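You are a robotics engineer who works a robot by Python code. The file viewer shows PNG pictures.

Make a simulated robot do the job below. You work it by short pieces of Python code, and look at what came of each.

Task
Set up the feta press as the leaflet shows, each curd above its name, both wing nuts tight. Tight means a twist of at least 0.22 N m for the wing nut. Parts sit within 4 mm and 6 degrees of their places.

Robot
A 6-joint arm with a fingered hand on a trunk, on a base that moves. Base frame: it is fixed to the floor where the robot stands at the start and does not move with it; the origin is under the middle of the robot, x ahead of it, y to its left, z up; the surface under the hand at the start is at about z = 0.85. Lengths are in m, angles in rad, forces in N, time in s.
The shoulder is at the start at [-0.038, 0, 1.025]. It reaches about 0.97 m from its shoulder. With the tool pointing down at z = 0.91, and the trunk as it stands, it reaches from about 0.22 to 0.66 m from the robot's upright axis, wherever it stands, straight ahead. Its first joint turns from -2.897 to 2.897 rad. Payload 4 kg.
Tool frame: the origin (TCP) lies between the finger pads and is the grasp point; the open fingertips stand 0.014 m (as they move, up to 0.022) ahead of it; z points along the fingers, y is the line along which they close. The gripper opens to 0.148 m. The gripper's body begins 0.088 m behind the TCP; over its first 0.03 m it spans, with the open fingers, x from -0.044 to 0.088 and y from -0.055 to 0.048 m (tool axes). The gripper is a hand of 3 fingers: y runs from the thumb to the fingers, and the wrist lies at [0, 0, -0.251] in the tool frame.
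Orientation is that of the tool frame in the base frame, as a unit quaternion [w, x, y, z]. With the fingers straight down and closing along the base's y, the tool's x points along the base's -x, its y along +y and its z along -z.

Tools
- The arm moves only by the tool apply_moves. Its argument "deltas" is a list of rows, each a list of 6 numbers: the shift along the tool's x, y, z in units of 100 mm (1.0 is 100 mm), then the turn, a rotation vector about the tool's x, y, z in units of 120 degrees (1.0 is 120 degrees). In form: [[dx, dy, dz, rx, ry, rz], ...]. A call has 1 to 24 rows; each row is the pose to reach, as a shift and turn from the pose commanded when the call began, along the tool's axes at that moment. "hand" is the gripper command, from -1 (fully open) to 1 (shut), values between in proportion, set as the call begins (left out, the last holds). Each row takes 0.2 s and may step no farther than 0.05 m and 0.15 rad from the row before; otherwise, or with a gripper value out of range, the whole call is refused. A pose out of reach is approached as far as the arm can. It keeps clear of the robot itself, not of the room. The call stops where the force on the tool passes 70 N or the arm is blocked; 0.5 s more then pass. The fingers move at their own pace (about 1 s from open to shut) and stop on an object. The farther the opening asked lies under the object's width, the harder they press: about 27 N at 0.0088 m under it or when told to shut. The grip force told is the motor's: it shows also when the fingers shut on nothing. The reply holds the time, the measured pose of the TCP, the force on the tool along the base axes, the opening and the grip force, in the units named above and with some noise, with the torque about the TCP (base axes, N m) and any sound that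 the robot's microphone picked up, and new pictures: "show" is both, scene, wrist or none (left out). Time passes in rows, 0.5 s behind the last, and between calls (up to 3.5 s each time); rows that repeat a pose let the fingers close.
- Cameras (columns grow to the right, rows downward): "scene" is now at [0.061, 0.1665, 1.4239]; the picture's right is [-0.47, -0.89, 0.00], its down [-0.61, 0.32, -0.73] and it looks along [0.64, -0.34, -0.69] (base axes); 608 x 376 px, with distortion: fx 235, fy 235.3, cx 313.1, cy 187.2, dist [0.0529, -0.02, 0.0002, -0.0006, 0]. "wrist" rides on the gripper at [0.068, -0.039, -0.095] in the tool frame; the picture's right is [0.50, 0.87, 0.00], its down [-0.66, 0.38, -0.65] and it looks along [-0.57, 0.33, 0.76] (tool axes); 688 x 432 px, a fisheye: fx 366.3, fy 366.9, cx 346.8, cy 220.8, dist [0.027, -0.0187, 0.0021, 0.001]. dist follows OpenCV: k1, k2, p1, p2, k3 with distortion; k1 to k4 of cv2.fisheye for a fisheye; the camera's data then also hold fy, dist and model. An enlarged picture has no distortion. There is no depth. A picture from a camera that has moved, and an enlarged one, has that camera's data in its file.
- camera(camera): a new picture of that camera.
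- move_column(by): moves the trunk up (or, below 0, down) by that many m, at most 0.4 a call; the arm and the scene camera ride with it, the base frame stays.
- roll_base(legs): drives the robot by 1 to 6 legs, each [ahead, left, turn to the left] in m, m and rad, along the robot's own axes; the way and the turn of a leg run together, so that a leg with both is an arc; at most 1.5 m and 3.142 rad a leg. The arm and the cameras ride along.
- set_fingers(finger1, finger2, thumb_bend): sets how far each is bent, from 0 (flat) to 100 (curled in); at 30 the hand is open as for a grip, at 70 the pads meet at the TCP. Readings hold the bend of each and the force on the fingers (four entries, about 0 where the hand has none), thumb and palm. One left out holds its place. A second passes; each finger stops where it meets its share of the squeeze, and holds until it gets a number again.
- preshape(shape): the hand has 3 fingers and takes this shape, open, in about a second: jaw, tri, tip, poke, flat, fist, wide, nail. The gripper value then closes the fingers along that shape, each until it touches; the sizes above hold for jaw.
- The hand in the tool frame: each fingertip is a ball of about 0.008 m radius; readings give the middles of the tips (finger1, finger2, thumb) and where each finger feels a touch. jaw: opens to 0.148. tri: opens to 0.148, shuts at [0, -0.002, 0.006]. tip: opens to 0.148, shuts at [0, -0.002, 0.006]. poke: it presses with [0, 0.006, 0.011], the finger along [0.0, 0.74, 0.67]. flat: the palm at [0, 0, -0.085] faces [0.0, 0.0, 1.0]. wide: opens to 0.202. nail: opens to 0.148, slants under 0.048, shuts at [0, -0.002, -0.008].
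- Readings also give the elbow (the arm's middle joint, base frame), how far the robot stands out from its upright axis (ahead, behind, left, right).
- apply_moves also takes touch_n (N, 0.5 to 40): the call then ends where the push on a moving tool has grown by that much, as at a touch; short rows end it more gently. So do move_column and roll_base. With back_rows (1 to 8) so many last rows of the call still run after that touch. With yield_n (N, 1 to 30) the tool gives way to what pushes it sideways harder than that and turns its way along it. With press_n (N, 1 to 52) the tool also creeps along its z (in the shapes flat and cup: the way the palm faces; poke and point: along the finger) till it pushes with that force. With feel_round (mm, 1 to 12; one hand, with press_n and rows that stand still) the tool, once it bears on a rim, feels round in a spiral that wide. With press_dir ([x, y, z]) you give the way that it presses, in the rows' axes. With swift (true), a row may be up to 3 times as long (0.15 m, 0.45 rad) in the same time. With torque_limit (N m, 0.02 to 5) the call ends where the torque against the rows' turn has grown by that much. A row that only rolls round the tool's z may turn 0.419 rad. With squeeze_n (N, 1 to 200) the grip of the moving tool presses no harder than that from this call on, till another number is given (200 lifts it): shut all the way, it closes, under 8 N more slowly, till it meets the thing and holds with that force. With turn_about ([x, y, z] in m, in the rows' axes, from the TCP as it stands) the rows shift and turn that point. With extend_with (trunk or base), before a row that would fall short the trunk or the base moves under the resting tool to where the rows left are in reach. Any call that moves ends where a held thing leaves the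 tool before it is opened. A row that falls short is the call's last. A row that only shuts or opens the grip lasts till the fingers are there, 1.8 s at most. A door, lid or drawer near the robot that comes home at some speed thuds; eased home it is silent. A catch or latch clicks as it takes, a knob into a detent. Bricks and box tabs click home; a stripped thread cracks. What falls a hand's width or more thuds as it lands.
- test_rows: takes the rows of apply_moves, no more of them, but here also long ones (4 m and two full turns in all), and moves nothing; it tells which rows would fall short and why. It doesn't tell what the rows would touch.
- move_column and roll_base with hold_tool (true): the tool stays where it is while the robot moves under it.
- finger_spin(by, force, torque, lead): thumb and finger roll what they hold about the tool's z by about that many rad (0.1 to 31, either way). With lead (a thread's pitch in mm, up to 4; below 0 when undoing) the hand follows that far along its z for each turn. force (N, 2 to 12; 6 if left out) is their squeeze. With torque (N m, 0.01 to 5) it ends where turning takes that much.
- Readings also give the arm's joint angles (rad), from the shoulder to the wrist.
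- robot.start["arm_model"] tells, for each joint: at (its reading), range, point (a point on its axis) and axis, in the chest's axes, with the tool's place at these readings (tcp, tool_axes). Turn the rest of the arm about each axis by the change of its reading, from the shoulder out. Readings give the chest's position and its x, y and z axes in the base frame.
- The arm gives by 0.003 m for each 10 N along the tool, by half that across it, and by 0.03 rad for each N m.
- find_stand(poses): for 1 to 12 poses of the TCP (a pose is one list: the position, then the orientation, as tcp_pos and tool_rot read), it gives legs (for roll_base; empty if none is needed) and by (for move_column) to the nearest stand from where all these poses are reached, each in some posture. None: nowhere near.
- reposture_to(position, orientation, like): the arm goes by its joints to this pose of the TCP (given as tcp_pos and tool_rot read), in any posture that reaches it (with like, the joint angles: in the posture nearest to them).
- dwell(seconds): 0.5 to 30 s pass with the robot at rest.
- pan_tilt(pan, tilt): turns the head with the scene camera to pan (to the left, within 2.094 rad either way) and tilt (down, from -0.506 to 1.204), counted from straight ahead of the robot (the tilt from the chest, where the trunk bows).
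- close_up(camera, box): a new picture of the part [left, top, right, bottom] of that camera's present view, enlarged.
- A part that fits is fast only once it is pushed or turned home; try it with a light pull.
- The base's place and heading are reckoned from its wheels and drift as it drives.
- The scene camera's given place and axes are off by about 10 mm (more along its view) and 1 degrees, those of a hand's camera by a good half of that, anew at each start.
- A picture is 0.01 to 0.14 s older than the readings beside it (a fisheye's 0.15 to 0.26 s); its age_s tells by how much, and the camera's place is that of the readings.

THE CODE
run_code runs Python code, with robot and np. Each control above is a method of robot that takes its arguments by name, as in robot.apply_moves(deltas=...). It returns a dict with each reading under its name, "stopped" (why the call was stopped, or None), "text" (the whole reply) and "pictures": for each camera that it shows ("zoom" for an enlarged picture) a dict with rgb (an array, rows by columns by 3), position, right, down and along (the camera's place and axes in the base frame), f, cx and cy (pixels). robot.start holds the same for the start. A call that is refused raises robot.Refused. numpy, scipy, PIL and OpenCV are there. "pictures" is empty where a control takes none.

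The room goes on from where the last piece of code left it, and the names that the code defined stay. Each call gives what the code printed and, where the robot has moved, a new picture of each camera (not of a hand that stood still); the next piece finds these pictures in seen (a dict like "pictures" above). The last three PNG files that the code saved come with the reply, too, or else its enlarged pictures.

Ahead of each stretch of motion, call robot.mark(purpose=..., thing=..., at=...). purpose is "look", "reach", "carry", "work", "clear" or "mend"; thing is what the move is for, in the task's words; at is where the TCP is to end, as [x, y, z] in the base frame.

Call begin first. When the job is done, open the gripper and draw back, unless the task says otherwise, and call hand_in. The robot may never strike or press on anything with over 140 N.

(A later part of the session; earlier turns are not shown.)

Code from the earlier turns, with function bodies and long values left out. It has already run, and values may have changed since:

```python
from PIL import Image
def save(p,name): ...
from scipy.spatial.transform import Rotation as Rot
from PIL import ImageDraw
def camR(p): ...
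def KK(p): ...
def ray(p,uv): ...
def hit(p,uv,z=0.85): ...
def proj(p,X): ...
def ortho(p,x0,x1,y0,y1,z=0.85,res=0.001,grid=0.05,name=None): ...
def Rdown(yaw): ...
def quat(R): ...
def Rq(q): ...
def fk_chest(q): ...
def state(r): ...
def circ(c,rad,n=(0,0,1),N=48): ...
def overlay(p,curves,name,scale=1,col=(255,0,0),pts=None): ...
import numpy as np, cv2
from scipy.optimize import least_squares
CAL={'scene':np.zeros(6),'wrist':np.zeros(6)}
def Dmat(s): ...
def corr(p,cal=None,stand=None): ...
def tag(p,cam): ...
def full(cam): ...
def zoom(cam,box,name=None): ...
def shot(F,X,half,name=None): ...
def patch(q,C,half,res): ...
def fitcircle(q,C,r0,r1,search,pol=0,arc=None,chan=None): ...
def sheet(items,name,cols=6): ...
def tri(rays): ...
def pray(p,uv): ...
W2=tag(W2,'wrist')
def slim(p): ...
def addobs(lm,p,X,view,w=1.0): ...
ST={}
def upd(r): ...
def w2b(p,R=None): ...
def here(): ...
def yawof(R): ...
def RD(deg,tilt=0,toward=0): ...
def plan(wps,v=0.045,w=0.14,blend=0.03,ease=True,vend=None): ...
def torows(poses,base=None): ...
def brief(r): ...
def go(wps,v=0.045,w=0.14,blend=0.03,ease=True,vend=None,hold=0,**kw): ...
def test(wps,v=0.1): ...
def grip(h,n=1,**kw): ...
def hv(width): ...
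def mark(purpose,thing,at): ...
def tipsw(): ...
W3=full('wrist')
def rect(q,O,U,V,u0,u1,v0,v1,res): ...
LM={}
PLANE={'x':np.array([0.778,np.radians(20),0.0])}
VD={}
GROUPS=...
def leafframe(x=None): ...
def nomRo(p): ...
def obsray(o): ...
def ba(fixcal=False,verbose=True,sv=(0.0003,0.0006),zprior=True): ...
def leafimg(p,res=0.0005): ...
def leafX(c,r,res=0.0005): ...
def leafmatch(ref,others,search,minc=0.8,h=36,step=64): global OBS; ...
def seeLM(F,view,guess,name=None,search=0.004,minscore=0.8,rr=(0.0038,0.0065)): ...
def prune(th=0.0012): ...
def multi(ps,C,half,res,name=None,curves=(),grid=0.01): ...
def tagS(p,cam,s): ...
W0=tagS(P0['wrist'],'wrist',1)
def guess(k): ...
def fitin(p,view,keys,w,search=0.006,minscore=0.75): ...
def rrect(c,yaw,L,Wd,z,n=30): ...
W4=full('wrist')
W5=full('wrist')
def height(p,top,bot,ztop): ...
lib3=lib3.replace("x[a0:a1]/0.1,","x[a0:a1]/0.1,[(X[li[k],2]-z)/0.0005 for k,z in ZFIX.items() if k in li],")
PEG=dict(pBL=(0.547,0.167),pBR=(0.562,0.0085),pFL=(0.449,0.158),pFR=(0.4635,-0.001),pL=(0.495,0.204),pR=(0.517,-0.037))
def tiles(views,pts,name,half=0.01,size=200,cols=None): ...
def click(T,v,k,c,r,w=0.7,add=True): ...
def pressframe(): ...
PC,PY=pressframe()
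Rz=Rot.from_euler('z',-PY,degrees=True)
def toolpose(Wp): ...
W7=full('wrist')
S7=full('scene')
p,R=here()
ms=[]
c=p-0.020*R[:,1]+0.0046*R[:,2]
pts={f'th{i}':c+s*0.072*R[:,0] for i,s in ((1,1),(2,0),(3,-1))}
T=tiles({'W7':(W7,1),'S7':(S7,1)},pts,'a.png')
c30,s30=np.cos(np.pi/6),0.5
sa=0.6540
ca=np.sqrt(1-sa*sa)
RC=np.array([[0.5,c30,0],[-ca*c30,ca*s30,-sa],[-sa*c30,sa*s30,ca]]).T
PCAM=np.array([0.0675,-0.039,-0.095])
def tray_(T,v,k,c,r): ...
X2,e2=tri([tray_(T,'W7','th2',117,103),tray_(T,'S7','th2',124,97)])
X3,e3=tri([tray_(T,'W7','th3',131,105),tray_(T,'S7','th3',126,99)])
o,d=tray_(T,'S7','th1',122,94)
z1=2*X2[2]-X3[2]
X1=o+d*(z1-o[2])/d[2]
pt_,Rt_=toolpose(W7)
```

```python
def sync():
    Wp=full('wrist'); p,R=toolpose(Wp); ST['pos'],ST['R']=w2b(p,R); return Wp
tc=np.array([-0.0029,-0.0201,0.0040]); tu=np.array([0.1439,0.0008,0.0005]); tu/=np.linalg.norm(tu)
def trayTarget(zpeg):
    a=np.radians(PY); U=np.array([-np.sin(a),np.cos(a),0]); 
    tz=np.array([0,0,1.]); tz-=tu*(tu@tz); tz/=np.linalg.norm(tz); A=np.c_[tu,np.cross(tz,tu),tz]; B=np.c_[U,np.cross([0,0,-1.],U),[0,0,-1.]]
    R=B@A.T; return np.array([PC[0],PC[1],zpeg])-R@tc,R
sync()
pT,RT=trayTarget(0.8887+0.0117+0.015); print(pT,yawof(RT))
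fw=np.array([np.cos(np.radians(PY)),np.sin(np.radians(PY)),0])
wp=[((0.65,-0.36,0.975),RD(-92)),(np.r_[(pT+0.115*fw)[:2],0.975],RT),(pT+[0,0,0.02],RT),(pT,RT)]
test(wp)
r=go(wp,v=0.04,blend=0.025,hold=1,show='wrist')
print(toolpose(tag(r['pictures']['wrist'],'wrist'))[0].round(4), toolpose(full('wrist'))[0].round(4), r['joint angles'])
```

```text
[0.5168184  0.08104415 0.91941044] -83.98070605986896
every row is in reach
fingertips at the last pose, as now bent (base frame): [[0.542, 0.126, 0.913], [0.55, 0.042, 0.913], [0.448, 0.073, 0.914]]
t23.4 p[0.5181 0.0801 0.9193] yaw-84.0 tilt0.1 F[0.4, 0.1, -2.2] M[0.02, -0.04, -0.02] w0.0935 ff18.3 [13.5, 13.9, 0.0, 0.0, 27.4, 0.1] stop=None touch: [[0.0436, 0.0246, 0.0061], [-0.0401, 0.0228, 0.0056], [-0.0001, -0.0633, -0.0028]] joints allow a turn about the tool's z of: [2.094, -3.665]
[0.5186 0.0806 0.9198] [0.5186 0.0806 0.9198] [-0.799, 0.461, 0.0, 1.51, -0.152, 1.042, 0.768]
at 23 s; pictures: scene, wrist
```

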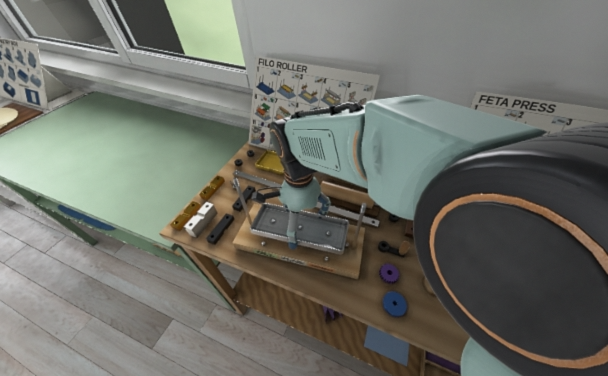

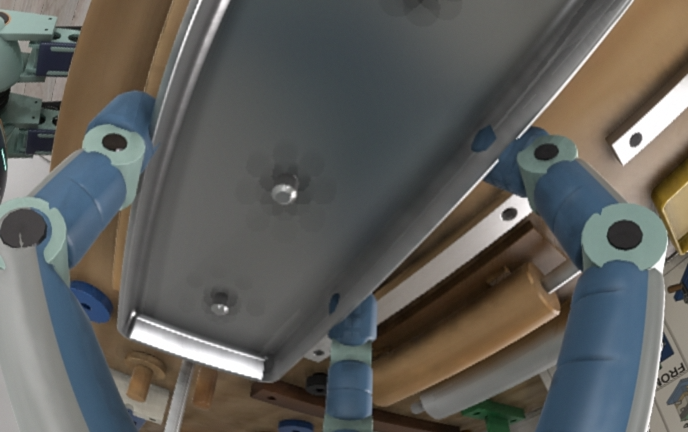

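```python
W8=sync(); S8=full('scene')
o=seeLM(W8,'W8',{k:LM[k] for k in ('s1a','s1b','s2a','mata')},'a.png',0.003,0.7)
print({k:((f['X']-LM[k])*1e3).round(1) for k,f in o.items()})
o=seeLM(S8,'S8',{k:LM[k] for k in ('mata','gear','nutC','nutD','bb')},None,0.003,0.7)
print({k:((f['X']-LM[k])*1e3).round(1) for k,f in o.items()})
ba(sv=(0.0004,0.001),verbose=2); print({k:(v*1e3).round(1) for k,v in VD.items()})
PC,PY=pressframe(); print(PC,PY)
p,R=here()
pts={k:LM[k] for k in ('pFL','pFR','pL')}; pts.update({f'th{i}':p+R@(tc+s*0.072*tu) for i,s in ((1,1),(3,-1))})
T=tiles({'S8':(S8,1),'W8':(W8,1)},pts,'b.png')
shot(S8,PC+[0,0,0.02],0.15,'c.png');
```

```text
{'s1a': array([-0.3, -1.2,  0. ]), 's1b': array([-3.7,  2.7,  0. ]), 's2a': array([-3.9,  0.4,  0. ]), 'mata': array([-2.8, -3. ,  0. ])}
{'mata': array([-0.6, -0. ,  0. ]), 'gear': array([-0.7, -0.1,  0. ]), 'nutC': array([-0.7, -0.3,  0. ]), 'nutD': array([-0.7, -0.3,  0. ]), 'bb': array([-0.7, -0.2,  0. ])}
scene mm,mrad [ 3.8  2.  -1.2 12.7 -6.9  1. ] sd [1.  1.2 1.2 1.3 1.6 1.5]
wrist [  0.7  -5.1   8.6   1.6   2.3 -10.4] sd [0.6 0.5 0.7 1.  1.6 1.7]
plane [0.7742 0.5198 0.0033] stands {1: array([ 1.4, -5.1,  2.5])}
{'S2': (70, 0.12, 1.1), 'S4': (12, 0.1, 0.54), 'S6': (24, 0.08, 0.33), 'S8': (5, 0.03, 0.05), 'W0': (19, 0.34, 1.15), 'W2': (94, 0.09, 0.39), 'W3': (60, 0.08, 0.56), 'W4': (24, 0.15, 0.26)}

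{'S2': array([-0.1,  0. , -0. ,  0.4,  0.2, -0.1]), 'S4': array([-0.1,  0. , -0. ,  0.3,  0.1,  0. ]), 'W0': array([ 0. , -0. ,  0.1,  0.4,  0. ,  0. ]), 'W2': array([ 0. , -0.1, -0.4,  0.4,  1.5, -2.8]), 'W3': array([-0.2,  0.3,  0.5, -3.6, -0.3,  4.3]), 'W4': array([ 0.2, -0.3, -0.2,  2.1,  0.1, -1.3]), 'S6': array([ 0.1,  0. , -0. , -0.3, -0.5,  0.2]), 'S8': array([ 0.1,  0. ,  0. , -0. , -0.4,  0. ])}
[0.49689233 0.07595375 0.88865767] 5.7281335833280265
at 23 s; pictures: a.png, b.png, c.png
```

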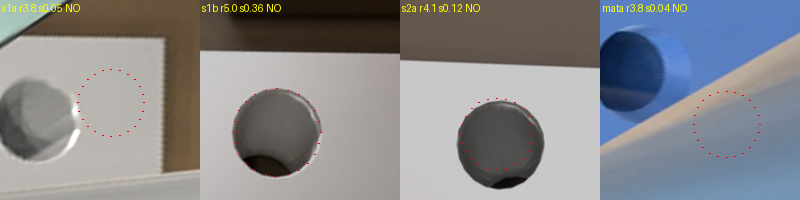

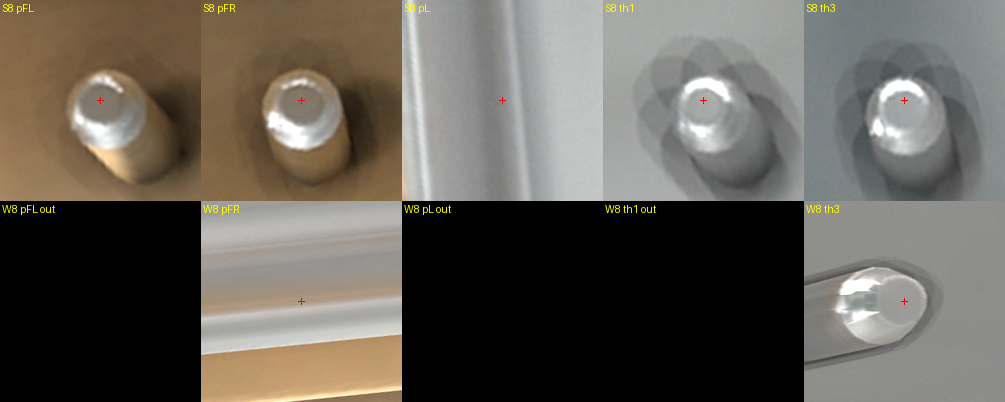

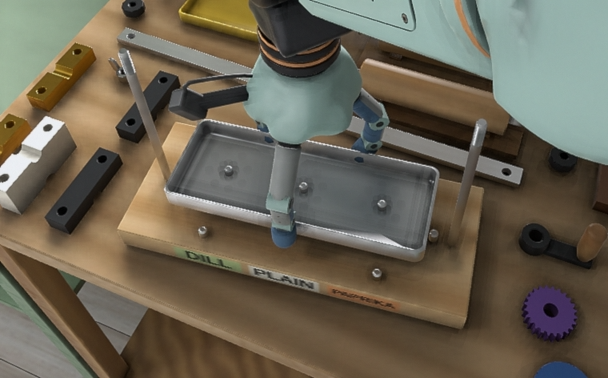

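```python
G={'s1a':LM['s1a']+[-0.004,0.010,0],'s1b':LM['s1b']+[-0.0035,0.0025,0],'s2a':LM['s2a']+[-0.005,0,0],'mata':LM['mata']+[0.005,0.011,0]}
o8=seeLM(W8,None,G,'a.png',0.003,0.7); print({k:((f['X']-LM[k])*1e3).round(1) for k,f in o8.items()})
r=upd(robot.dwell(seconds=0.5)); brief(r); W8b=sync(); print(toolpose(W8)[0].round(4),toolpose(W8b)[0].round(4))
o8b=seeLM(W8b,None,G,'b.png',0.005,0.7); print({k:((f['X']-LM[k])*1e3).round(1) for k,f in o8b.items()})
```

```text
{'s1a': array([-2.1,  7.5,  0. ]), 's1b': array([-3.5,  2.7,  0. ]), 's2a': array([-4.8,  0. ,  0. ]), 'mata': array([3.4, 8.7, 0. ])}
t23.9 p[0.518  0.0799 0.9196] yaw-84.0 tilt0.2 F[-1.2, -0.1, -2.5] M[0.04, -0.04, -0.01] w0.0935 ff18.0 [13.5, 13.9, 0.1, 0.0, 27.3, 0.0] stop=None mean force: [0.17, -0.11, -1.99] touch: [[0.0424, 0.0246, 0.0062], [-0.0396, 0.0228, 0.0058], [-0.0002, -0.0647, -0.0026]]
[0.5186 0.0806 0.9198] [0.5186 0.0804 0.9201]
{'s1a': array([-1.8,  5.1,  0. ]), 's1b': array([0.1, 1.3, 0. ]), 's2a': array([-0.5,  1.1,  0. ]), 'mata': array([4.1, 6. , 0. ])}
at 24 s; pictures: scene, wrist, a.png, b.png
```

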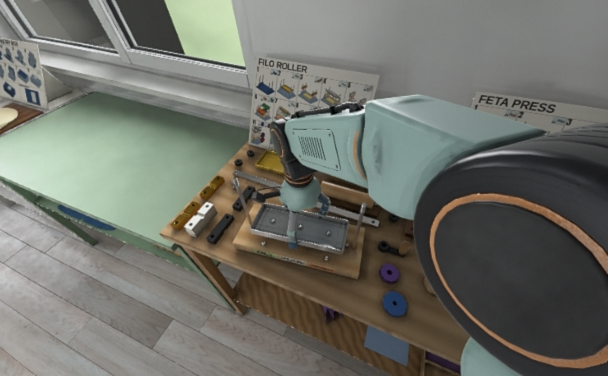

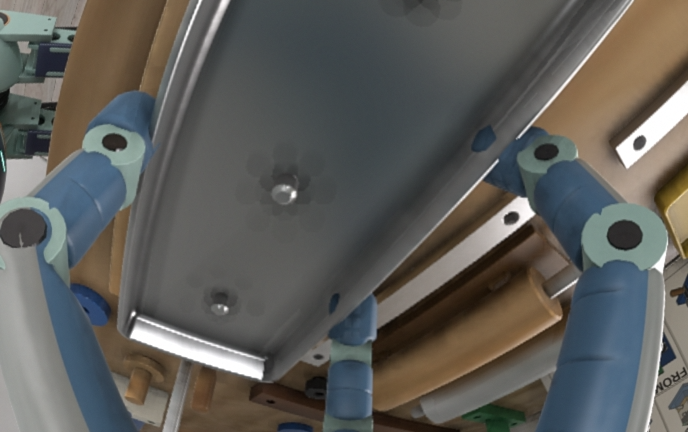

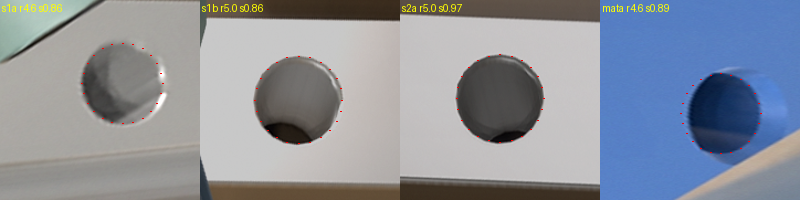

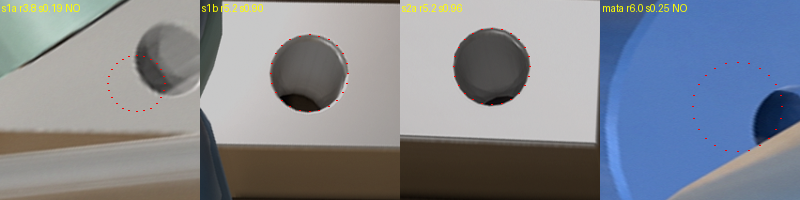

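```python
LOOSE={'W3':15}
lib3=lib3.replace("(Vd/np.r_[[sv[0]]*3,[sv[1]]*3]).ravel()","(Vd/np.r_[[sv[0]]*3,[sv[1]]*3]/np.array([LOOSE.get(k,1) for k in views])[:,None]).ravel()")
keep=(dict(LM),dict(PLANE),[list(g) for g in GROUPS]); exec(lib3); LM.update(keep[0]); PLANE.update(keep[1]); GROUPS[:]=keep[2]
o=seeLM(W8b,'W8',{k:LM[k]+[0,0.001,0] for k in ('s1a','s1b','s2a')},'a.png',0.004,0.7)
print({k:((f['X']-LM[k])*1e3).round(1) for k,f in o.items()})
ba(sv=(0.0003,0.0006)); print({k:(v*1e3).round(1) for k,v in VD.items()})
PC,PY=pressframe(); print(PC,PY)
S8=full('scene'); p,R=here()
pts={k:LM[k] for k in ('pFL','pFR','pR')}; pts.update({f'th{i}':p+R@(tc+s*0.072*tu) for i,s in ((1,1),(2,0),(3,-1))})
T=tiles({'S8':(S8,1),'W8':(W8b,1)},pts,'b.png'); print(pts)
```

```text
{'s1a': array([1.5, 0.5, 0. ]), 's1b': array([0.1, 1.3, 0. ]), 's2a': array([-0.5,  1.1,  0. ])}
scene mm,mrad [ 2.7  0.5 -1.4 11.  -5.6  0.7] sd [0.7 0.9 0.7 1.2 1.  0.9]
wrist [ 1.3 -4.4  8.6  4.3 -0.8 -7.2] sd [0.6 0.4 0.5 0.9 1.3 1. ]
plane [0.7742 0.5211 0.0016] stands {1: array([ 1.9, -4.3,  6.3])}
{'S2': (70, 0.14, 1.08), 'S4': (12, 0.08, 0.27), 'S6': (24, 0.1, 0.29), 'S8': (5, 0.05, 0.06), 'W0': (19, 0.31, 1.02), 'W2': (94, 0.08, 0.34), 'W3': (60, 0.09, 0.48), 'W4': (24, 0.09, 0.22), 'W8': (3, 0.07, 0.08)}
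matb [ 0.7142 -0.3023  0.8598] [0.5 0.4 0.6] 5 | mata [ 0.4241 -0.1765  0.8598] [0.4 0.4 0.6] 5 | gear [ 0.4869 -0.1559  0.863 ] [0.8 0.4 1.5] 5 | crank [ 0.5519 -0.1323  0.8651] [1.  0.4 1.5] 3 | wb1 [ 0.5311 -0.3338  0.8921] [0.4 0.4 0.4] 5 | wb2 [ 0.4676 -0.3411  0.8921] [0.4 0.4 0.4] 5 | bar1 [ 0.626  -0.1971  0.8664] [0.5 0.4 0.5] 5 | bar2 [ 0.9014 -0.2035  0.8664] [0.8 0.5 0.6] 5 | wash1 [ 0.9517 -0.2072  0.8557] [1.3 0.6 0.9] 2 | wash2 [ 0.6441 -0.6413  0.8557] [0.6 0.7 0.9] 3 | s1a [ 0.6178 -0.0938  0.8578] [0.5 0.4 0.4] 6 | s1b [0.6224 0.096  0.8577] [0.6 0.5 0.5] 5 | s2a [0.6458 0.1815 0.8577] [0.7 0.5 0.5] 3 | nutA [ 0.6953 -0.1452  0.8659] [0.5 0.4 0.5] 5 | nutB [ 0.6513 -0.1446  0.8659] [0.5 0.4 0.5] 4 | green [ 0.8547 -0.1114  0.8669] [0.7 0.5 0.7] 5 | nutC [0.7555 0.3801 0.8658] [1.  0.9 0.6] 3 | nutD [0.6975 0.3936 0.8658] [0.9 1.  0.6] 3 | bb [0.5984 0.2899 0.8685] [4.1 4.1 5.9] 3 | tp1 [ 0.6159 -0.2966  0.8625] [0.4 0.4 0.6] 3 | tp2 [ 0.6135 -0.3683  0.8625] [0.4 0.4 0.5] 3 | tp3 [ 0.6109 -0.44    0.8625] [0.4 0.4 0.5] 3 | tq1 [ 0.6321 -0.3385  0.8625] [0.5 0.4 0.6] 2 | tq3 [ 0.6262 -0.4822  0.8625] [0.5 0.7 0.6] 2 | pBL [0.5387 0.1612 0.8877] [0.9 0.9 1. ] 2 | pBR [0.5547 0.0018 0.8877] [0.9 0.7 1. ] 2 | pFL [0.4406 0.1518 0.8878] [0.8 0.9 1. ] 2 | pFR [ 0.4565 -0.0079  0.8878] [0.7 0.6 1. ] 2 | pL [0.4855 0.1976 0.8878] [0.9 1.  1. ] 2 | pR [ 0.5097 -0.0439  0.8878] [0.8 0.6 1. ] 2 | 
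{'S2': array([-0.2,  0.1,  0. ,  0. ,  0.2,  0. ]), 'S4': array([-0.1,  0. , -0.1,  0.1,  0.2,  0.1]), 'S6': array([ 0.2,  0. , -0. ,  0. , -0.2, -0.1]), 'S8': array([ 0.1,  0. ,  0. ,  0.1, -0.3, -0.1]), 'W0': array([ 0. , -0. ,  0.2,  0.3, -0.3,  0. ]), 'W2': array([-0.1, -0.1, -0. , -0.1,  0.2, -0.2]), 'W3': array([-1.3,  0.4,  0.2, -7.2, -2.6,  9.2]), 'W4': array([ 0.2,  0.1, -0.1,  0.2,  0.1,  0.4]), 'W8': array([-0.1, -0.2, -0.1, -0. ,  0.2, -0.2])}
[0.49761942 0.07674566 0.88776107] 5.723308278991329
{'pFL': array([0.44057434, 0.15175502, 0.88776059]), 'pFR': array([ 0.45650856, -0.00794841,  0.88777365]), 'pR': array([ 0.50972389, -0.04389935,  0.88777597]), 'th1': array([0.49175396, 0.14705157, 0.91610697]), 'th2': array([0.49888208, 0.07540531, 0.91616106]), 'th3': array([0.50601021, 0.00375905, 0.91621514])}
at 24 s; pictures: a.png, b.png
```

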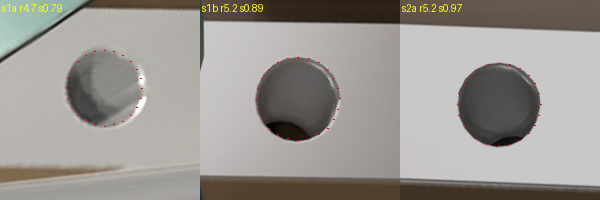

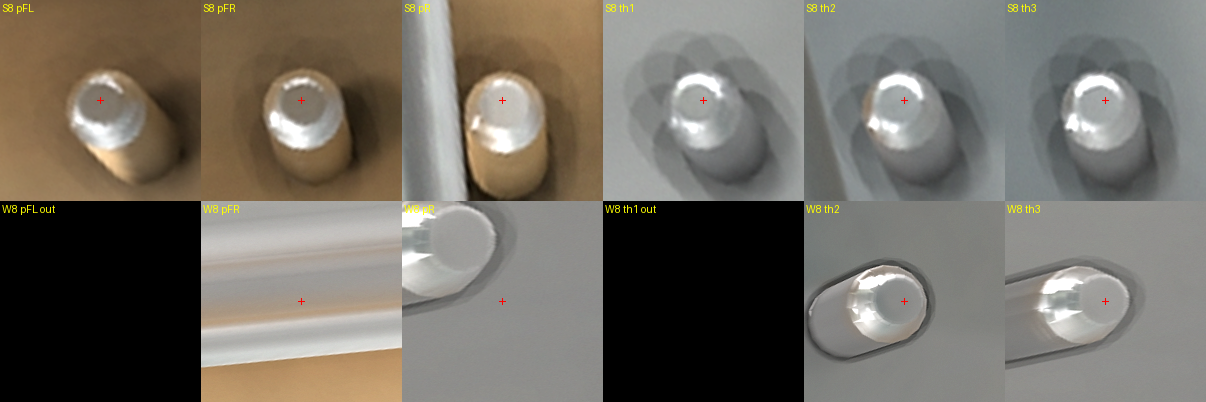

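```python
tc=tc+np.array([0.0005,0,0])
def down(p,R,z0,z1,step=0.004,touch=4,**kw):
    zs=list(np.arange(z0,z1,-step))+[z1]
    r=upd(robot.apply_moves(deltas=torows([(np.array([p[0],p[1],z]),R) for z in zs]),touch_n=touch,**kw)); brief(r); return r
pT,RT=trayTarget(0.8755+0.0117); print(pT)
r=down(pT,RT,0.914,0.886,0.005,4)
Wn=sync(); print(here()[0].round(4)); S=full('scene'); shot(S,PC+[0,0,0.0],0.15,'a.png');
```

```text
[0.51735655 0.0812341  0.8912087 ]
t25.8 p[0.5175 0.0809 0.8963] yaw-84.0 tilt0.2 F[0.2, -1.0, -1.9] M[0.04, -0.05, -0.02] w0.0934 ff17.9 [13.6, 14.4, 0.0, 0.0, 28.0, 0.0] stop=stopped in row 6: the force on the tool changed by as much as was asked; the commanded pose now lies on the row's line, as far along as the tool got touch: [[0.0427, 0.0236, 0.0069], [-0.0396, 0.0232, 0.0057], [0.0001, -0.0649, -0.004]] joints allow a turn about the tool's z of: [2.094, -3.665] stopped in row 6: the force on the tool changed by as much as was asked; the commanded pose now lies on the row's line, as far along as the tool got
[0.5158 0.0807 0.8961]
at 26 s; pictures: scene, wrist, a.png
```

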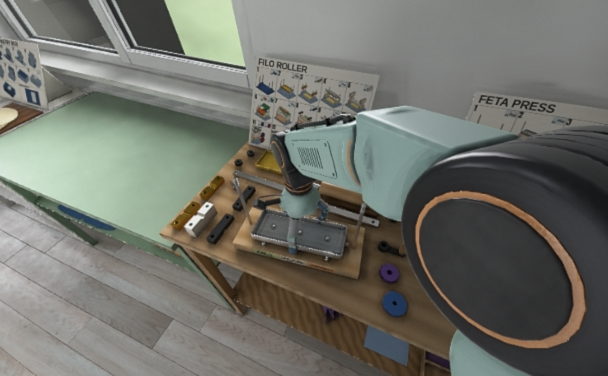

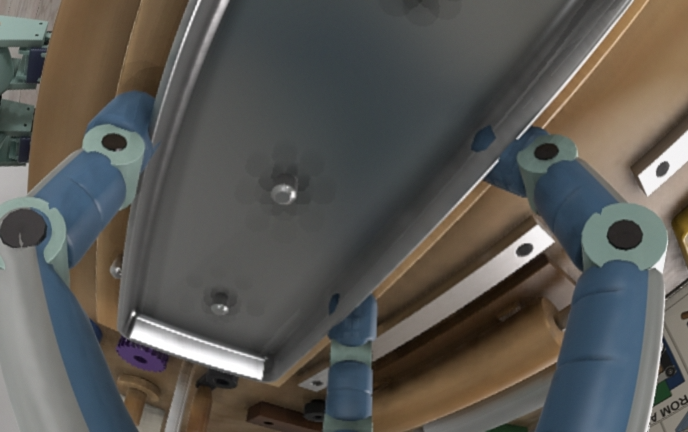

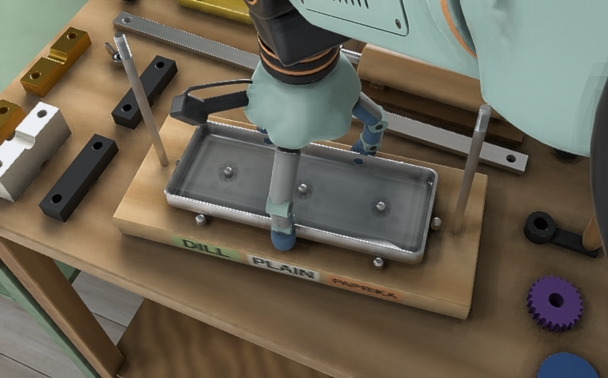

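```python
r=down(pT,RT,0.8945,0.8915,0.0015,4); sync(); print(here()[0].round(4))
```

```text
t26.8 p[0.5177 0.081  0.8963] yaw-84.0 tilt0.2 F[-0.4, -0.5, -1.3] M[0.04, -0.07, 0.02] w0.0934 ff17.8 [13.5, 14.0, 0.0, 0.1, 28.1, 0.1] stop=stopped in row 3: the force on the tool changed by as much as was asked; the commanded pose now lies on the row's line, as far along as the tool got touch: [[0.0434, 0.023, 0.0059], [-0.0404, 0.0229, 0.0058], [-0.0002, -0.0658, -0.004]] joints allow a turn about the tool's z of: [2.094, -3.665] stopped in row 3: the force on the tool changed by as much as was asked; the commanded pose now lies on the row's line, as far along as the tool got
[0.516  0.0808 0.8961]
at 27 s; pictures: scene, wrist
```

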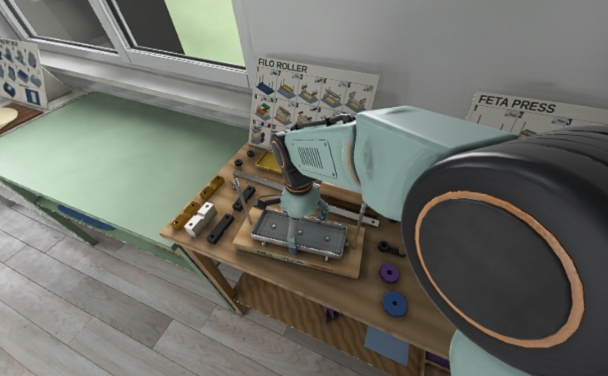

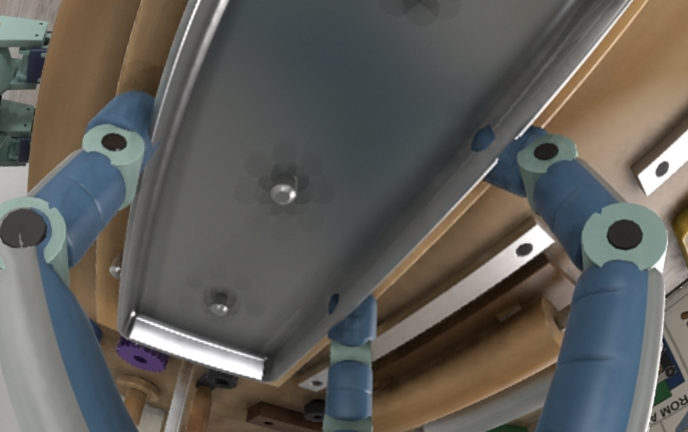

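```python
def toolray(Wp,uv):
    d=ray(Wp,uv)[0]@camR(Wp); c=CAL['wrist']; return PCAM+RC@c[:3], RC@Rot.from_rotvec(c[3:]).apply(d)
def fingerpt(Wp,uv,off=0.0105,phi=30):
    a=np.radians(phi); er=np.array([np.cos(a),np.sin(a),0]); n=np.array([np.sin(a),-np.cos(a),0])*(1 if phi==30 else -1)
    o,d=toolray(Wp,uv); X=o+d*(off-o@n)/(d@n); return np.array([X@er,X[2]]).round(4)
for nm,Wp,pp in (('b30',W2,[(634,231),(603,127)]),('b32',W4,[(644,232),(602,128)]),('b47',W8b,[(625,235),(547,152)])): print(nm,[fingerpt(Wp,u) for u in pp])
mark('clear','tray',(0.51,0.08,0.96))
p,R=here()
r=upd(robot.apply_moves(deltas=torows([(p-0.001*R[:,1],R)]),hand=hv(0.128))); brief(r); print(ST['tips'],r['bend'])
W9=sync(); S9=full('scene'); shot(S9,PC+[0,0,0.0],0.15,'a.png');
```

```text
b30 [array([ 0.065, -0.048]), array([ 0.076 , -0.0182])]
b32 [array([ 0.0665, -0.0491]), array([ 0.0756, -0.0184])]
b47 [array([ 0.063 , -0.0479]), array([ 0.0601, -0.0184])]
t27.4 p[0.5179 0.0811 0.8962] yaw-84.1 tilt0.2 F[-0.3, -0.5, -1.1] M[-0.03, 0.0, 0.01] w0.0972 ff0.2 [0.5, 0.5, 0.1, 0.0, 0.9, 0.0] stop=None touch: [[0.0444, 0.023, 0.0058], [-0.0412, 0.0221, 0.0062], [-0.0008, -0.0647, -0.0044]] joints allow a turn about the tool's z of: [2.094, -3.665]
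[[ 0.0442  0.0293  0.0062]
 [-0.0408  0.0299  0.0055]
 [-0.0006 -0.0731  0.0038]] [46.0, 47.0, 40.0]
at 28 s; pictures: scene, wrist, a.png
```

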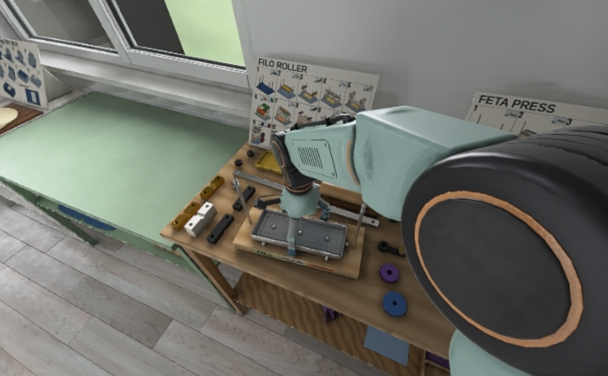

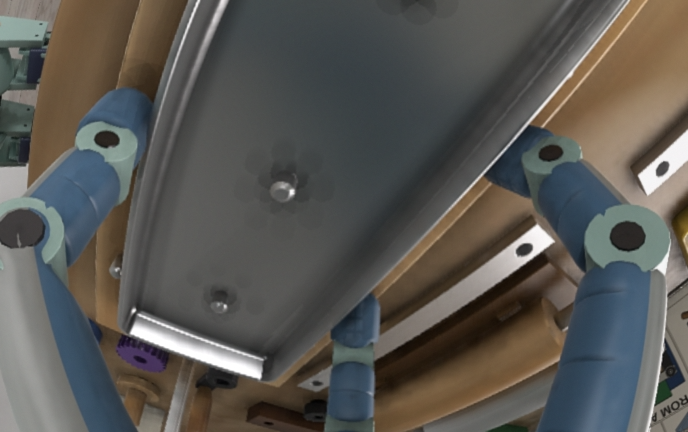

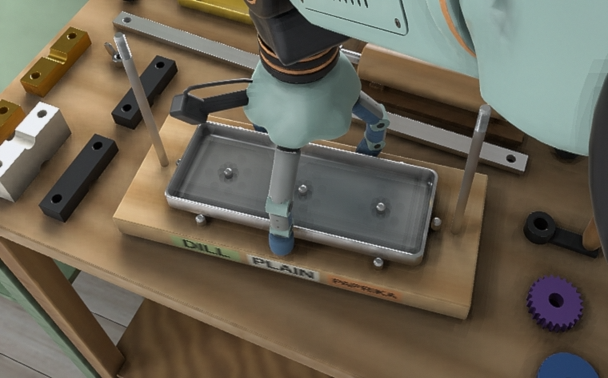

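```python
lib4=r'''
def handsph(width):
    r=width/2+0.008; S=[]
    kn=min(0.0665,0.047+0.33*r); chain=[(0.038,-0.092),(kn,-0.048),(0.0325+0.53*r if r>0.052 else r+0.008+0.12*(0.052-r),-0.0183),(r+0.0025,0.002)]
    for a in (-90,30,150):
        e=np.array([np.cos(np.radians(a)),np.sin(np.radians(a)),0])
        for (r0,z0),(r1,z1) in zip(chain[:-1],chain[1:]):
            for t in np.linspace(0,1,5): S.append(np.r_[e*(r0+t*(r1-r0))+[0,0,z0+t*(z1-z0)],0.0108 if z1>0 else 0.0122])
        for z in (-0.1,-0.12): S.append(np.r_[e*0.034+[0,0,z],0.022])
    for z in np.arange(-0.125,-0.3,-0.02): S.append([0,0,z,0.046])
    e=np.array([np.cos(np.radians(-30)),np.sin(np.radians(-30)),0])
    S.append(np.r_[e*0.086+[0,0,-0.105],0.021])
    for t in (0.3,0.6): S.append(np.r_[e*(0.086-0.05*t)+[0,0,-0.108-0.03*t],0.014])
    return np.array(S)
OB={}   # name: ('cyl',x,y,r,z0,z1) | ('box',x,y,yaw,hx,hy,z0,z1) | ('wall',n,d)
def sdist(o,P):
    if o[0]=='wall': return P@np.array(o[1])-o[2]
    if o[0]=='leaf':
        O,U,V=o[1:4]; u=(P-O)@U; v=(P-O)@V; n=(P-O)@np.cross(U,V)
        return np.sqrt(np.maximum(np.abs(u)-o[4],0)**2+np.maximum(np.abs(v-0.15)-0.155,0)**2+n**2)
    dz=np.maximum(o[-2]-P[:,2],P[:,2]-o[-1])
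    if o[0]=='cyl': dr=np.hypot(P[:,0]-o[1],P[:,1]-o[2])-o[3]
    else:
        a=np.radians(o[3]); d=P[:,:2]-o[1:3]; x=np.abs(d@[np.cos(a),np.sin(a)])-o[4]; y=np.abs(d@[-np.sin(a),np.cos(a)])-o[5]
        dr=np.hypot(np.maximum(x,0),np.maximum(y,0))+np.minimum(np.maximum(x,y),0)
    return np.hypot(np.maximum(dr,0),np.maximum(dz,0))+np.minimum(np.maximum(dr,dz),0)
def clear(poses,width,held=None,skip=(),show=0.02):
    ws=width if np.ndim(width) else [width]
    S=np.vstack([handsph(w) for w in ws]+([np.array(held)] if held is not None else [])); out={}
    for i,(p,R) in enumerate(poses):
        P=np.array(p)+S[:,:3]@R.T
        for k,o in OB.items():
            if k in skip: continue
            d=(sdist(o,P)-S[:,3]).min()
            if d<out.get(k,(9,))[0]: out[k]=(d,i)
    res={k:(round(float(d)*1e3,1),i) for k,(d,i) in sorted(out.items(),key=lambda x:x[1][0]) if d<show}
    return res
def chk(wps,width,held=None,skip=(),blend=0.03,reach=True):
    poses=plan(wps,0.008,0.03,blend,False); print('clear mm (of %d):'%len(poses),clear(poses,width,held,skip))
    if reach:
        poses=plan(wps,0.04,0.14,blend,False)
        if len(poses)>24: poses=[poses[int(round(i))] for i in np.linspace(0,len(poses)-1,24)]
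        t=robot.test_rows(deltas=torows(poses))['text']; print(t.split('fingertips at')[0].strip())
def pf(along,across=0.0,z=0.0):
    a=np.radians(PY); return np.array([PC[0]-np.sin(a)*along+np.cos(a)*across,PC[1]+np.cos(a)*along+np.sin(a)*across,z])
'''
exec(lib4)
O,U,V=leafframe()
OB.update(postL=('cyl',*pf(0.139)[:2],0.004,0.88,1.055),postR=('cyl',*pf(-0.139)[:2],0.004,0.88,1.055),
 base=('box',PC[0],PC[1],PY,0.062,0.16,0.85,0.8805),
 gear=('cyl',0.487,-0.156,0.023,0.85,0.864),crank=('box',0.55,-0.148,0,0.014,0.032,0.85,0.866),crankh=('cyl',0.548,-0.172,0.008,0.85,0.905),
 wblock=('box',0.4995,-0.3375,6.6,0.045,0.012,0.85,0.892),
 fol0=('cyl',0.497,-0.255,0.025,0.85,0.861),fol0s=('cyl',0.497,-0.255,0.01,0.85,0.905),
 fol1=('cyl',0.716,-0.378,0.025,0.85,0.861),fol1s=('cyl',0.716,-0.378,0.01,0.85,0.905),
 fol2=('cyl',0.727,-0.465,0.025,0.85,0.861),fol2s=('cyl',0.727,-0.465,0.01,0.85,0.905),
 bar=('box',0.7637,-0.2003,-1.33,0.157,0.016,0.85,0.867),nutA=('cyl',0.695,-0.145,0.014,0.85,0.868),nutB=('cyl',0.651,-0.145,0.014,0.85,0.868),
 rollers=('box',0.72,0.01,0,0.075,0.125,0.85,0.915),
 filo=('box',0.463,-0.54,0,0.078,0.125,0.85,0.895),
 leaf=('leaf',O,U,V,0.215),leaf2=('leaf',O+[0.03,0.67,0],U,V,0.215),backwall=('wall',(-1,0,0),-0.98),sidewall=('wall',(0,1,0),-0.865),
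 orange=('box',0.66,-0.56,-5,0.07,0.03,0.85,0.93),green=('box',0.89,-0.105,0,0.06,0.04,0.85,0.95))
for i,(x,y) in enumerate(((0.51,-0.455),(0.425,-0.452),(0.51,-0.625),(0.425,-0.625))): OB[f'fpost{i}']=('cyl',x,y,0.012,0.85,0.99)
p,R=here()
r=upd(robot.apply_moves(deltas=torows([(p,R)]+[(p+[0,0,z],R) for z in (0.004,0.014,0.03,0.05)]),hand=hv(0.128))); brief(r)
A=LM['mata']; Ra=RD(-72)
wp=[((0.44,0.07,0.965),RD(-82)),((0.405,-0.02,0.965),RD(-78)),((0.41,-0.12,0.94),Ra),((A[0],A[1],0.91),Ra),((A[0],A[1],0.885),Ra)]
chk(wp,[0.128,0.07])
```

```text
t29.1 p[0.5171 0.0794 0.9442] yaw-84.0 tilt0.6 F[0.7, 0.2, -0.1] M[0.01, -0.01, -0.01] w0.128 ff0.0 [0.0, 0.0, 0.1, 0.1, 0.0, 0.0] stop=None joints allow a turn about the tool's z of: [2.094, -3.665]
clear mm (of 45): {'base': (8.7, 44), 'fol0': (12.8, 44), 'fol0s': (12.8, 43)}
every row is in reach
at 29 s; pictures: scene, wrist
```

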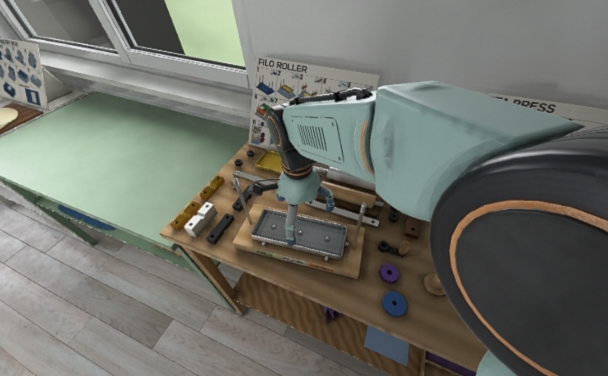

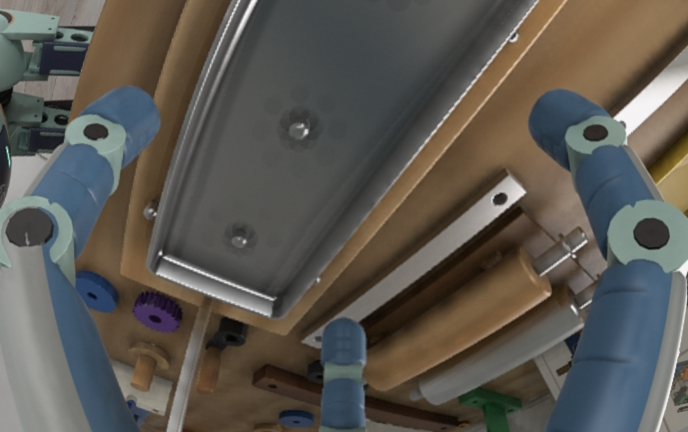

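```python
sync(); mark('reach','first mat',(A[0],A[1],0.865))
r=go(wp,hand=hv(0.068),hold=2)
Wn=sync(); S=full('scene'); print(here()[0].round(4),ST['tips'])
o=seeLM(Wn,None,{'mata':LM['mata']},'a.png',0.005); print({k:((f['X']-LM[k])*1e3).round(1) for k,f in o.items()})
pts={f'tr{i}':pf(s*0.072,0,0.8922) for i,s in ((1,1),(2,0),(3,-1))}
T=tiles({'S':(S,1)},pts,'b.png')
```

```text
t31.6 p[ 0.4236 -0.1764  0.8846] yaw-72.0 tilt0.5 F[-0.5, -0.3, 0.0] M[0.0, 0.03, 0.02] w0.0676 ff0.2 [0.1, 0.1, 0.1, 0.1, 0.1, 0.1] stop=None mean force: [-0.58, 0.07, -0.45] joints allow a turn about the tool's z of: [2.793, -3.142]
[ 0.4236 -0.1764  0.887 ] [[ 0.0359  0.0209  0.0059]
 [-0.0367  0.0208  0.0058]
 [ 0.0003 -0.0424  0.0058]]
{'mata': array([-0.5, -0.1,  0. ])}
at 32 s; pictures: scene, wrist, a.png, b.png
```

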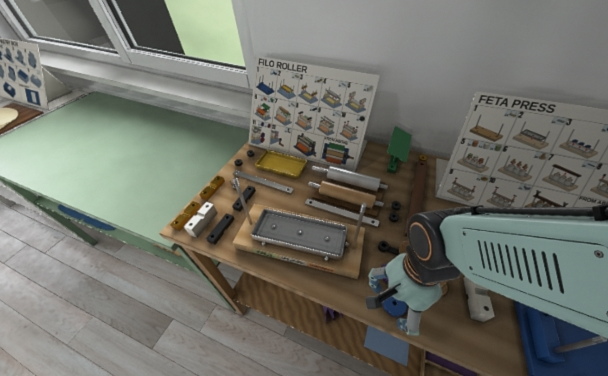

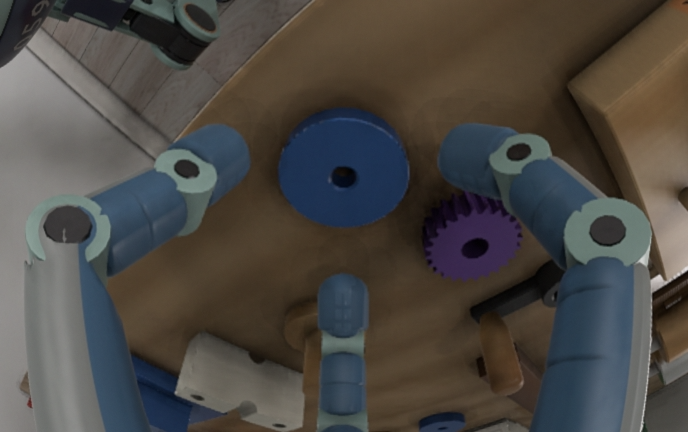

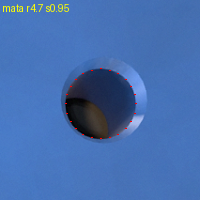

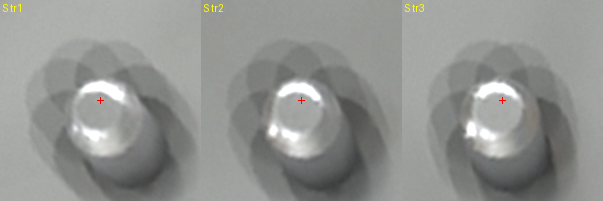

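```python
TP={i:click(T,'S',f'tr{i}',c,r_,add=False) for i,(c,r_) in {1:(97,108),2:(96,107),3:(97,107)}.items()}
pz=shot(Wn,LM['mata'],0.04); f=fitcircle(corr(pz),LM['mata']+[0,0,0.001],0.022,0.028,0.002,pol=0,arc=(-80,80)); print('mat r',f['r'],f['X'])
print([fingerpt(Wn,u) for u in [(608,231),(519,152)]])
A=o['mata']['X']
r=go([((A[0],A[1],0.8652),Ra)],v=0.02)
sync(); print(here()[0].round(4))
r=grip(1.0,squeeze_n=10); print(ST['tips']); sync(); gz=here()[0][2]; print(here()[0].round(4))
mark('carry','first mat',TP[3])
p,R=here(); r=go([(p+[0,0,0.03],R)],v=0.02)
Wn=sync()
```

```text
mat r 0.024226223300122435 [ 0.4230709  -0.17634007  0.86080889]
[array([ 0.0607, -0.0456]), array([ 0.0544, -0.0143])]
t32.5 p[ 0.4247 -0.1764  0.8653] yaw-72.2 tilt0.2 F[0.3, 0.4, 4.2] M[0.07, -0.09, 0.03] w0.0677 ff0.0 [2.5, 1.7, 0.0, 0.0, 0.1, 0.0] stop=None touch: [[0.0356, 0.0229, 0.0148], [-0.0351, 0.022, 0.0155], -] joints allow a turn about the tool's z of: [2.793, -3.142]
[ 0.4244 -0.1768  0.8659]
t34.2 p[ 0.4245 -0.1779  0.8639] yaw-72.2 tilt0.3 F[0.2, 0.6, 1.5] M[0.08, -0.03, -0.02] w0.0454 ff10.2 [9.3, 6.6, 0.0, 0.0, 6.2, 0.0] stop=None mean force: [0.51, 0.22, 3.94] touch: [[0.0261, 0.0151, 0.0072], [-0.0196, 0.0116, 0.0052], [0.0016, -0.021, 0.0052]] joints allow a turn about the tool's z of: [2.793, -3.142]
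[[ 0.03    0.0176  0.0056]
 [-0.024   0.0129  0.0048]
 [ 0.0006 -0.0265  0.0047]]
[ 0.424  -0.1772  0.8643]
t35.5 p[ 0.4244 -0.1772  0.8947] yaw-72.0 tilt0.5 F[-0.3, 0.0, -0.3] M[0.01, -0.02, 0.0] w0.0446 ff10.6 [8.7, 7.8, 0.0, 0.0, 7.4, 0.1] stop=None touch: [[0.0248, 0.0146, 0.0048], [-0.0192, 0.0127, 0.0051], [0.0013, -0.0204, 0.0046]] joints allow a turn about the tool's z of: [2.793, -3.142]
at 35 s; pictures: scene, wrist, 243_zoom.png
```

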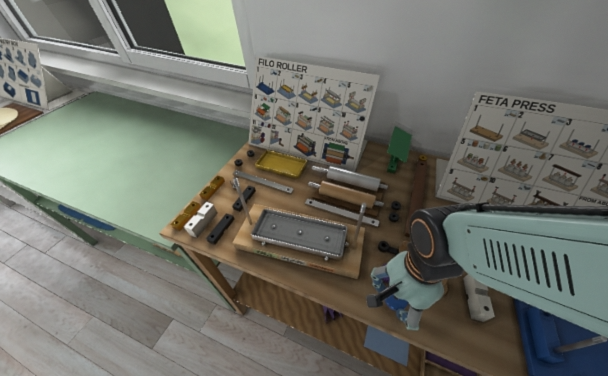

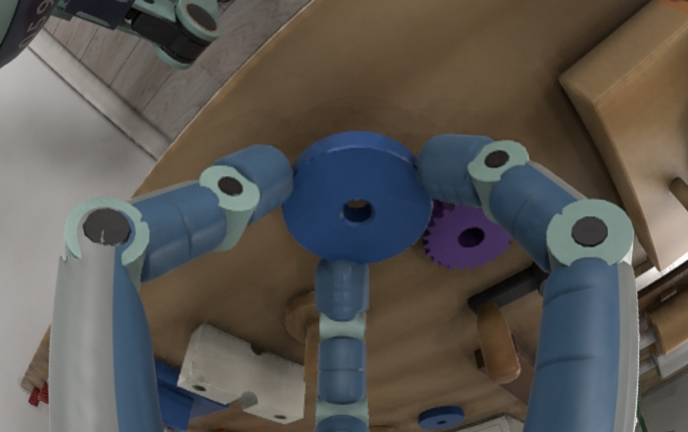

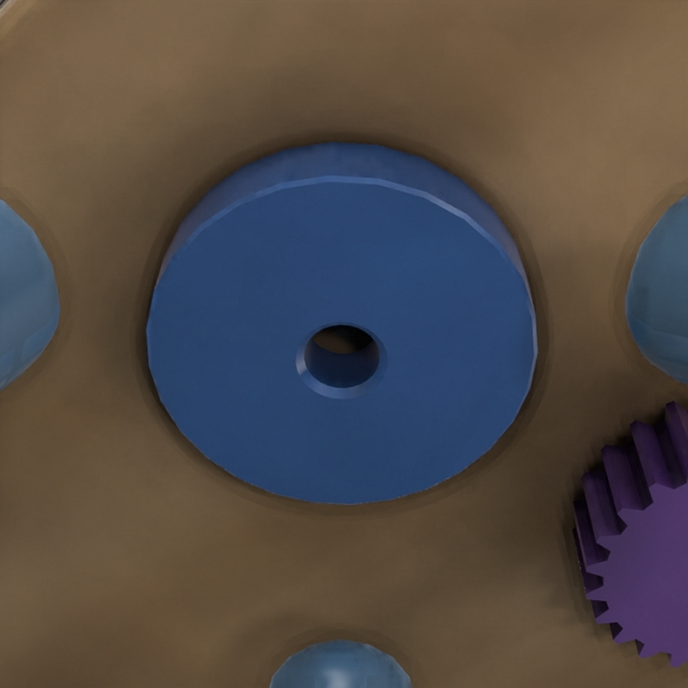

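```python
lib5=r'''
def handworld():
    p,R=here(); S=handsph(ST['r']['width']).copy(); t=ST['tips']
    P=S[:,:3].copy(); n=17
    for j,ti in ((0,2),(1,0),(2,1)):
        off=t[ti]-P[j*n+14]; off[2]=0; e=P[j*n+14]*[1,1,0]; e/=np.linalg.norm(e); off=off+0.0025*e
        P[j*n:j*n+15]+=np.linspace(0,1,15)[:,None]*off
    return np.c_[p+P@R.T,S[:,3]]
def axR(t): return Rot.from_rotvec([t[0],t[1],0]).as_matrix()
def fit3d(pics,model,C,tilt=(0,0),searches=(0.003,0.0015,0.0006,0.0004),prior=(0.01,0.01,0.01,0.1,0.1),name=None,occ=None,R0=None,hand=True,verbose=True):
    """model: list of (radius, z, side[,cams]) coaxial circles; side: all/near/far. Returns centre and axis"""
    x0=np.r_[C,tilt].astype(float); x=x0.copy(); qs=[corr(p) for p in pics]; R0=np.eye(3) if R0 is None else R0
    H=handworld() if hand else np.zeros((0,4)); H=H[:51] if len(H) else H
    Hs=handworld() if hand else H
    if occ is not None: H=np.vstack([H,occ]); Hs=np.vstack([Hs,occ])
    Gs=[cv2.GaussianBlur(np.sqrt(q['rgb'].astype(np.float32)+4)*10,(0,0),1.0) for q in qs]
    th=np.linspace(0,2*np.pi,96,endpoint=False); E=np.c_[np.cos(th),np.sin(th),0*th]; Tg=np.c_[-np.sin(th),np.cos(th),0*th]
    def pts(x,loc): return x[:3]+loc@(axR(x[3:5])@R0).T
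    for s in searches:
        D=[]
        for qi,(q,G) in enumerate(zip(qs,Gs)):
            o=q['position']; h,w=G.shape[:2]
            for mi,m in enumerate(model):
                r,z,side=m[:3]
                if len(m)>3 and q['cam'] not in m[3]: continue
                loc=E*r+[0,0,z]; P=pts(x,loc); Rr=axR(x[3:5])@R0; v=o-P; dist=np.linalg.norm(v,axis=1); v/=dist[:,None]
                vh=v@Rr; c=(E*vh).sum(1)/np.maximum(np.linalg.norm(vh[:,:2],axis=1),1e-6)
                ok=np.ones(len(P),bool) if side=='all' else (c>0.15 if side=='near' else c<-0.05)
                HH=H if q['cam']=='wrist' else Hs
                if len(HH):
                    d=HH[None,:,:3]-P[:,None]; t=np.clip((d*v[:,None]).sum(2),0,dist[:,None]); ok&=~((np.linalg.norm(d-t[...,None]*v[:,None],axis=2)<HH[None,:,3]+0.0008).any(1))
                uv=proj(q,P); t2=proj(q,P+Tg@Rr.T*1e-4)-uv; t2/=np.linalg.norm(t2,axis=1,keepdims=True)+1e-12; nn=np.c_[t2[:,1],-t2[:,0]]
                cz=(P-o)@q['along']; sc=q['f']/cz
                ok&=(uv[:,0]>4)&(uv[:,0]<w-4)&(uv[:,1]>4)&(uv[:,1]<h-4)
                for i in np.where(ok)[0]:
                    L=max(s*sc[i],2.0); ss=np.arange(-L-1,L+1.01,0.5); prof=0
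                    for k in (-2,0,2):
                        a=uv[i]+ss[:,None]*nn[i]+k*t2[i]; prof=prof+cv2.remap(G,a[None,:,0].astype(np.float32),a[None,:,1].astype(np.float32),cv2.INTER_LINEAR,borderMode=cv2.BORDER_REPLICATE)[0]/3
                    g=np.linalg.norm(prof[4:]-prof[:-4],axis=1); s2=ss[2:-2]; gw=g*np.exp(-0.5*(s2/L/0.9)**2); j=gw.argmax()
                    if g[j]<2.0 or j in(0,len(g)-1): continue
                    den=g[j-1]-2*g[j]+g[j+1]; dj=np.clip((g[j-1]-g[j+1])/(2*den),-1,1) if den<0 else 0
                    D.append((qi,loc[i],uv[i]+(s2[j]+dj*0.5)*nn[i],nn[i],min(1,g[j]/8)**0.5/sc[i],mi))
        if len(D)<8: print('fit3d: too few edges'); break
        qi=np.array([d[0] for d in D]); loc=np.array([d[1] for d in D]); tg=np.array([d[2] for d in D]); nn=np.array([d[3] for d in D]); wt=np.array([d[4] for d in D]); mi=np.array([d[5] for d in D])
        fs=max(s/4,0.00012)
        def res(x,raw=False):
            P=pts(x,loc); uv=np.zeros((len(P),2))
            for k,q in enumerate(qs):
                if (qi==k).any(): uv[qi==k]=proj(q,P[qi==k])
            e=((uv-tg)*nn).sum(1)*wt
            if raw: return e
            e=e/fs; e=e/np.sqrt(1+e*e)*np.where(True,1,1)
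            return np.r_[e*0.35*fs/0.00012,(x-x0)/np.array(prior)]
        x=least_squares(res,x,x_scale=[1e-3]*3+[0.03]*2).x
    ax=(axR(x[3:5])@R0)[:,2]
    e=res(x,True)
    if verbose: print('fit',x[:3].round(4),'tilt deg',np.degrees(ax[:2]).round(1),'n',len(e),'med mm',round(float(np.median(np.abs(e)))*1e3,2),{(qs[k]['cam'][0],int(m)):(int(((mi==m)&(qi==k)).sum()),round(float(np.median(e[(mi==m)&(qi==k)]))*1e3,2)) for k in range(len(qs)) for m in set(mi[qi==k])})
    if name:
        ims=[]
        for k,q in enumerate(qs):
            a=q['rgb'].astype(float); I=Image.fromarray(np.clip(a*(225/max(np.percentile(a,99),60)),0,255).astype(np.uint8)); Dr=ImageDraw.Draw(I)
            for m in model:
                for u in proj(q,pts(x,E[::2]*m[0]+[0,0,m[1]])): Dr.point([u[0]+0.5,u[1]+0.5],fill=(255,255,0))
            for u in tg[qi==k]: Dr.point([u[0]+0.5,u[1]+0.5],fill=(255,0,0))
            ims.append(I)
        A=Image.new('RGB',(sum(i.width for i in ims),max(i.height for i in ims))); xx=0
        for i in ims: A.paste(i,(xx,0)); xx+=i.width
        A.save(name)
    return x[:3],ax
def intool(C,ax):
    p,R=here(); return R.T@(C-p),R.T@ax
def poseFor(hold,X,yaw,level=True):
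    """tool pose that puts the held part's centre at X with its axis upright"""
    c,a=hold; R=RD(yaw)
    if level:
        v=R@a; k=np.cross(v,[0,0,1.]); s=np.linalg.norm(k)
        if s>1e-9: R=Rot.from_rotvec(k/s*np.arcsin(s)).as_matrix()@R
    return np.array(X)-R@c,R
'''
exec(lib5)
print([fingerpt(Wn,u) for u in [(589,231),(497,158)]])
r=upd(robot.dwell(seconds=0.5)) if False else None
p,R=here(); C=p+R@[0.003,0.0005,0.0035]
MAT=[(0.0242,0,'far'),(0.0047,-0.001,'far'),(0.0057,0,'all'),(0.025,-0.0008,'near'),(0.025,-0.0095,'near')]
pw=shot(Wn,C,0.035)
C,ax=fit3d([pw],MAT,C,name='a.png'); print(intool(C,ax))
```

```text
[array([ 0.0575, -0.0438]), array([ 0.049, -0.013])]
fit [ 0.4267 -0.172   0.8865] tilt deg [0.7 0.7] n 230 med mm 0.06 {('w', 0): (37, 0.09), ('w', 1): (48, -0.02), ('w', 2): (93, 0.02), ('w', 3): (23, -0.08), ('w', 4): (29, -0.02)}
(array([0.00206893, 0.00424768, 0.00647807]), array([ 0.00308731,  0.0113452 , -0.99993088]))
at 35 s; pictures: a.png
```

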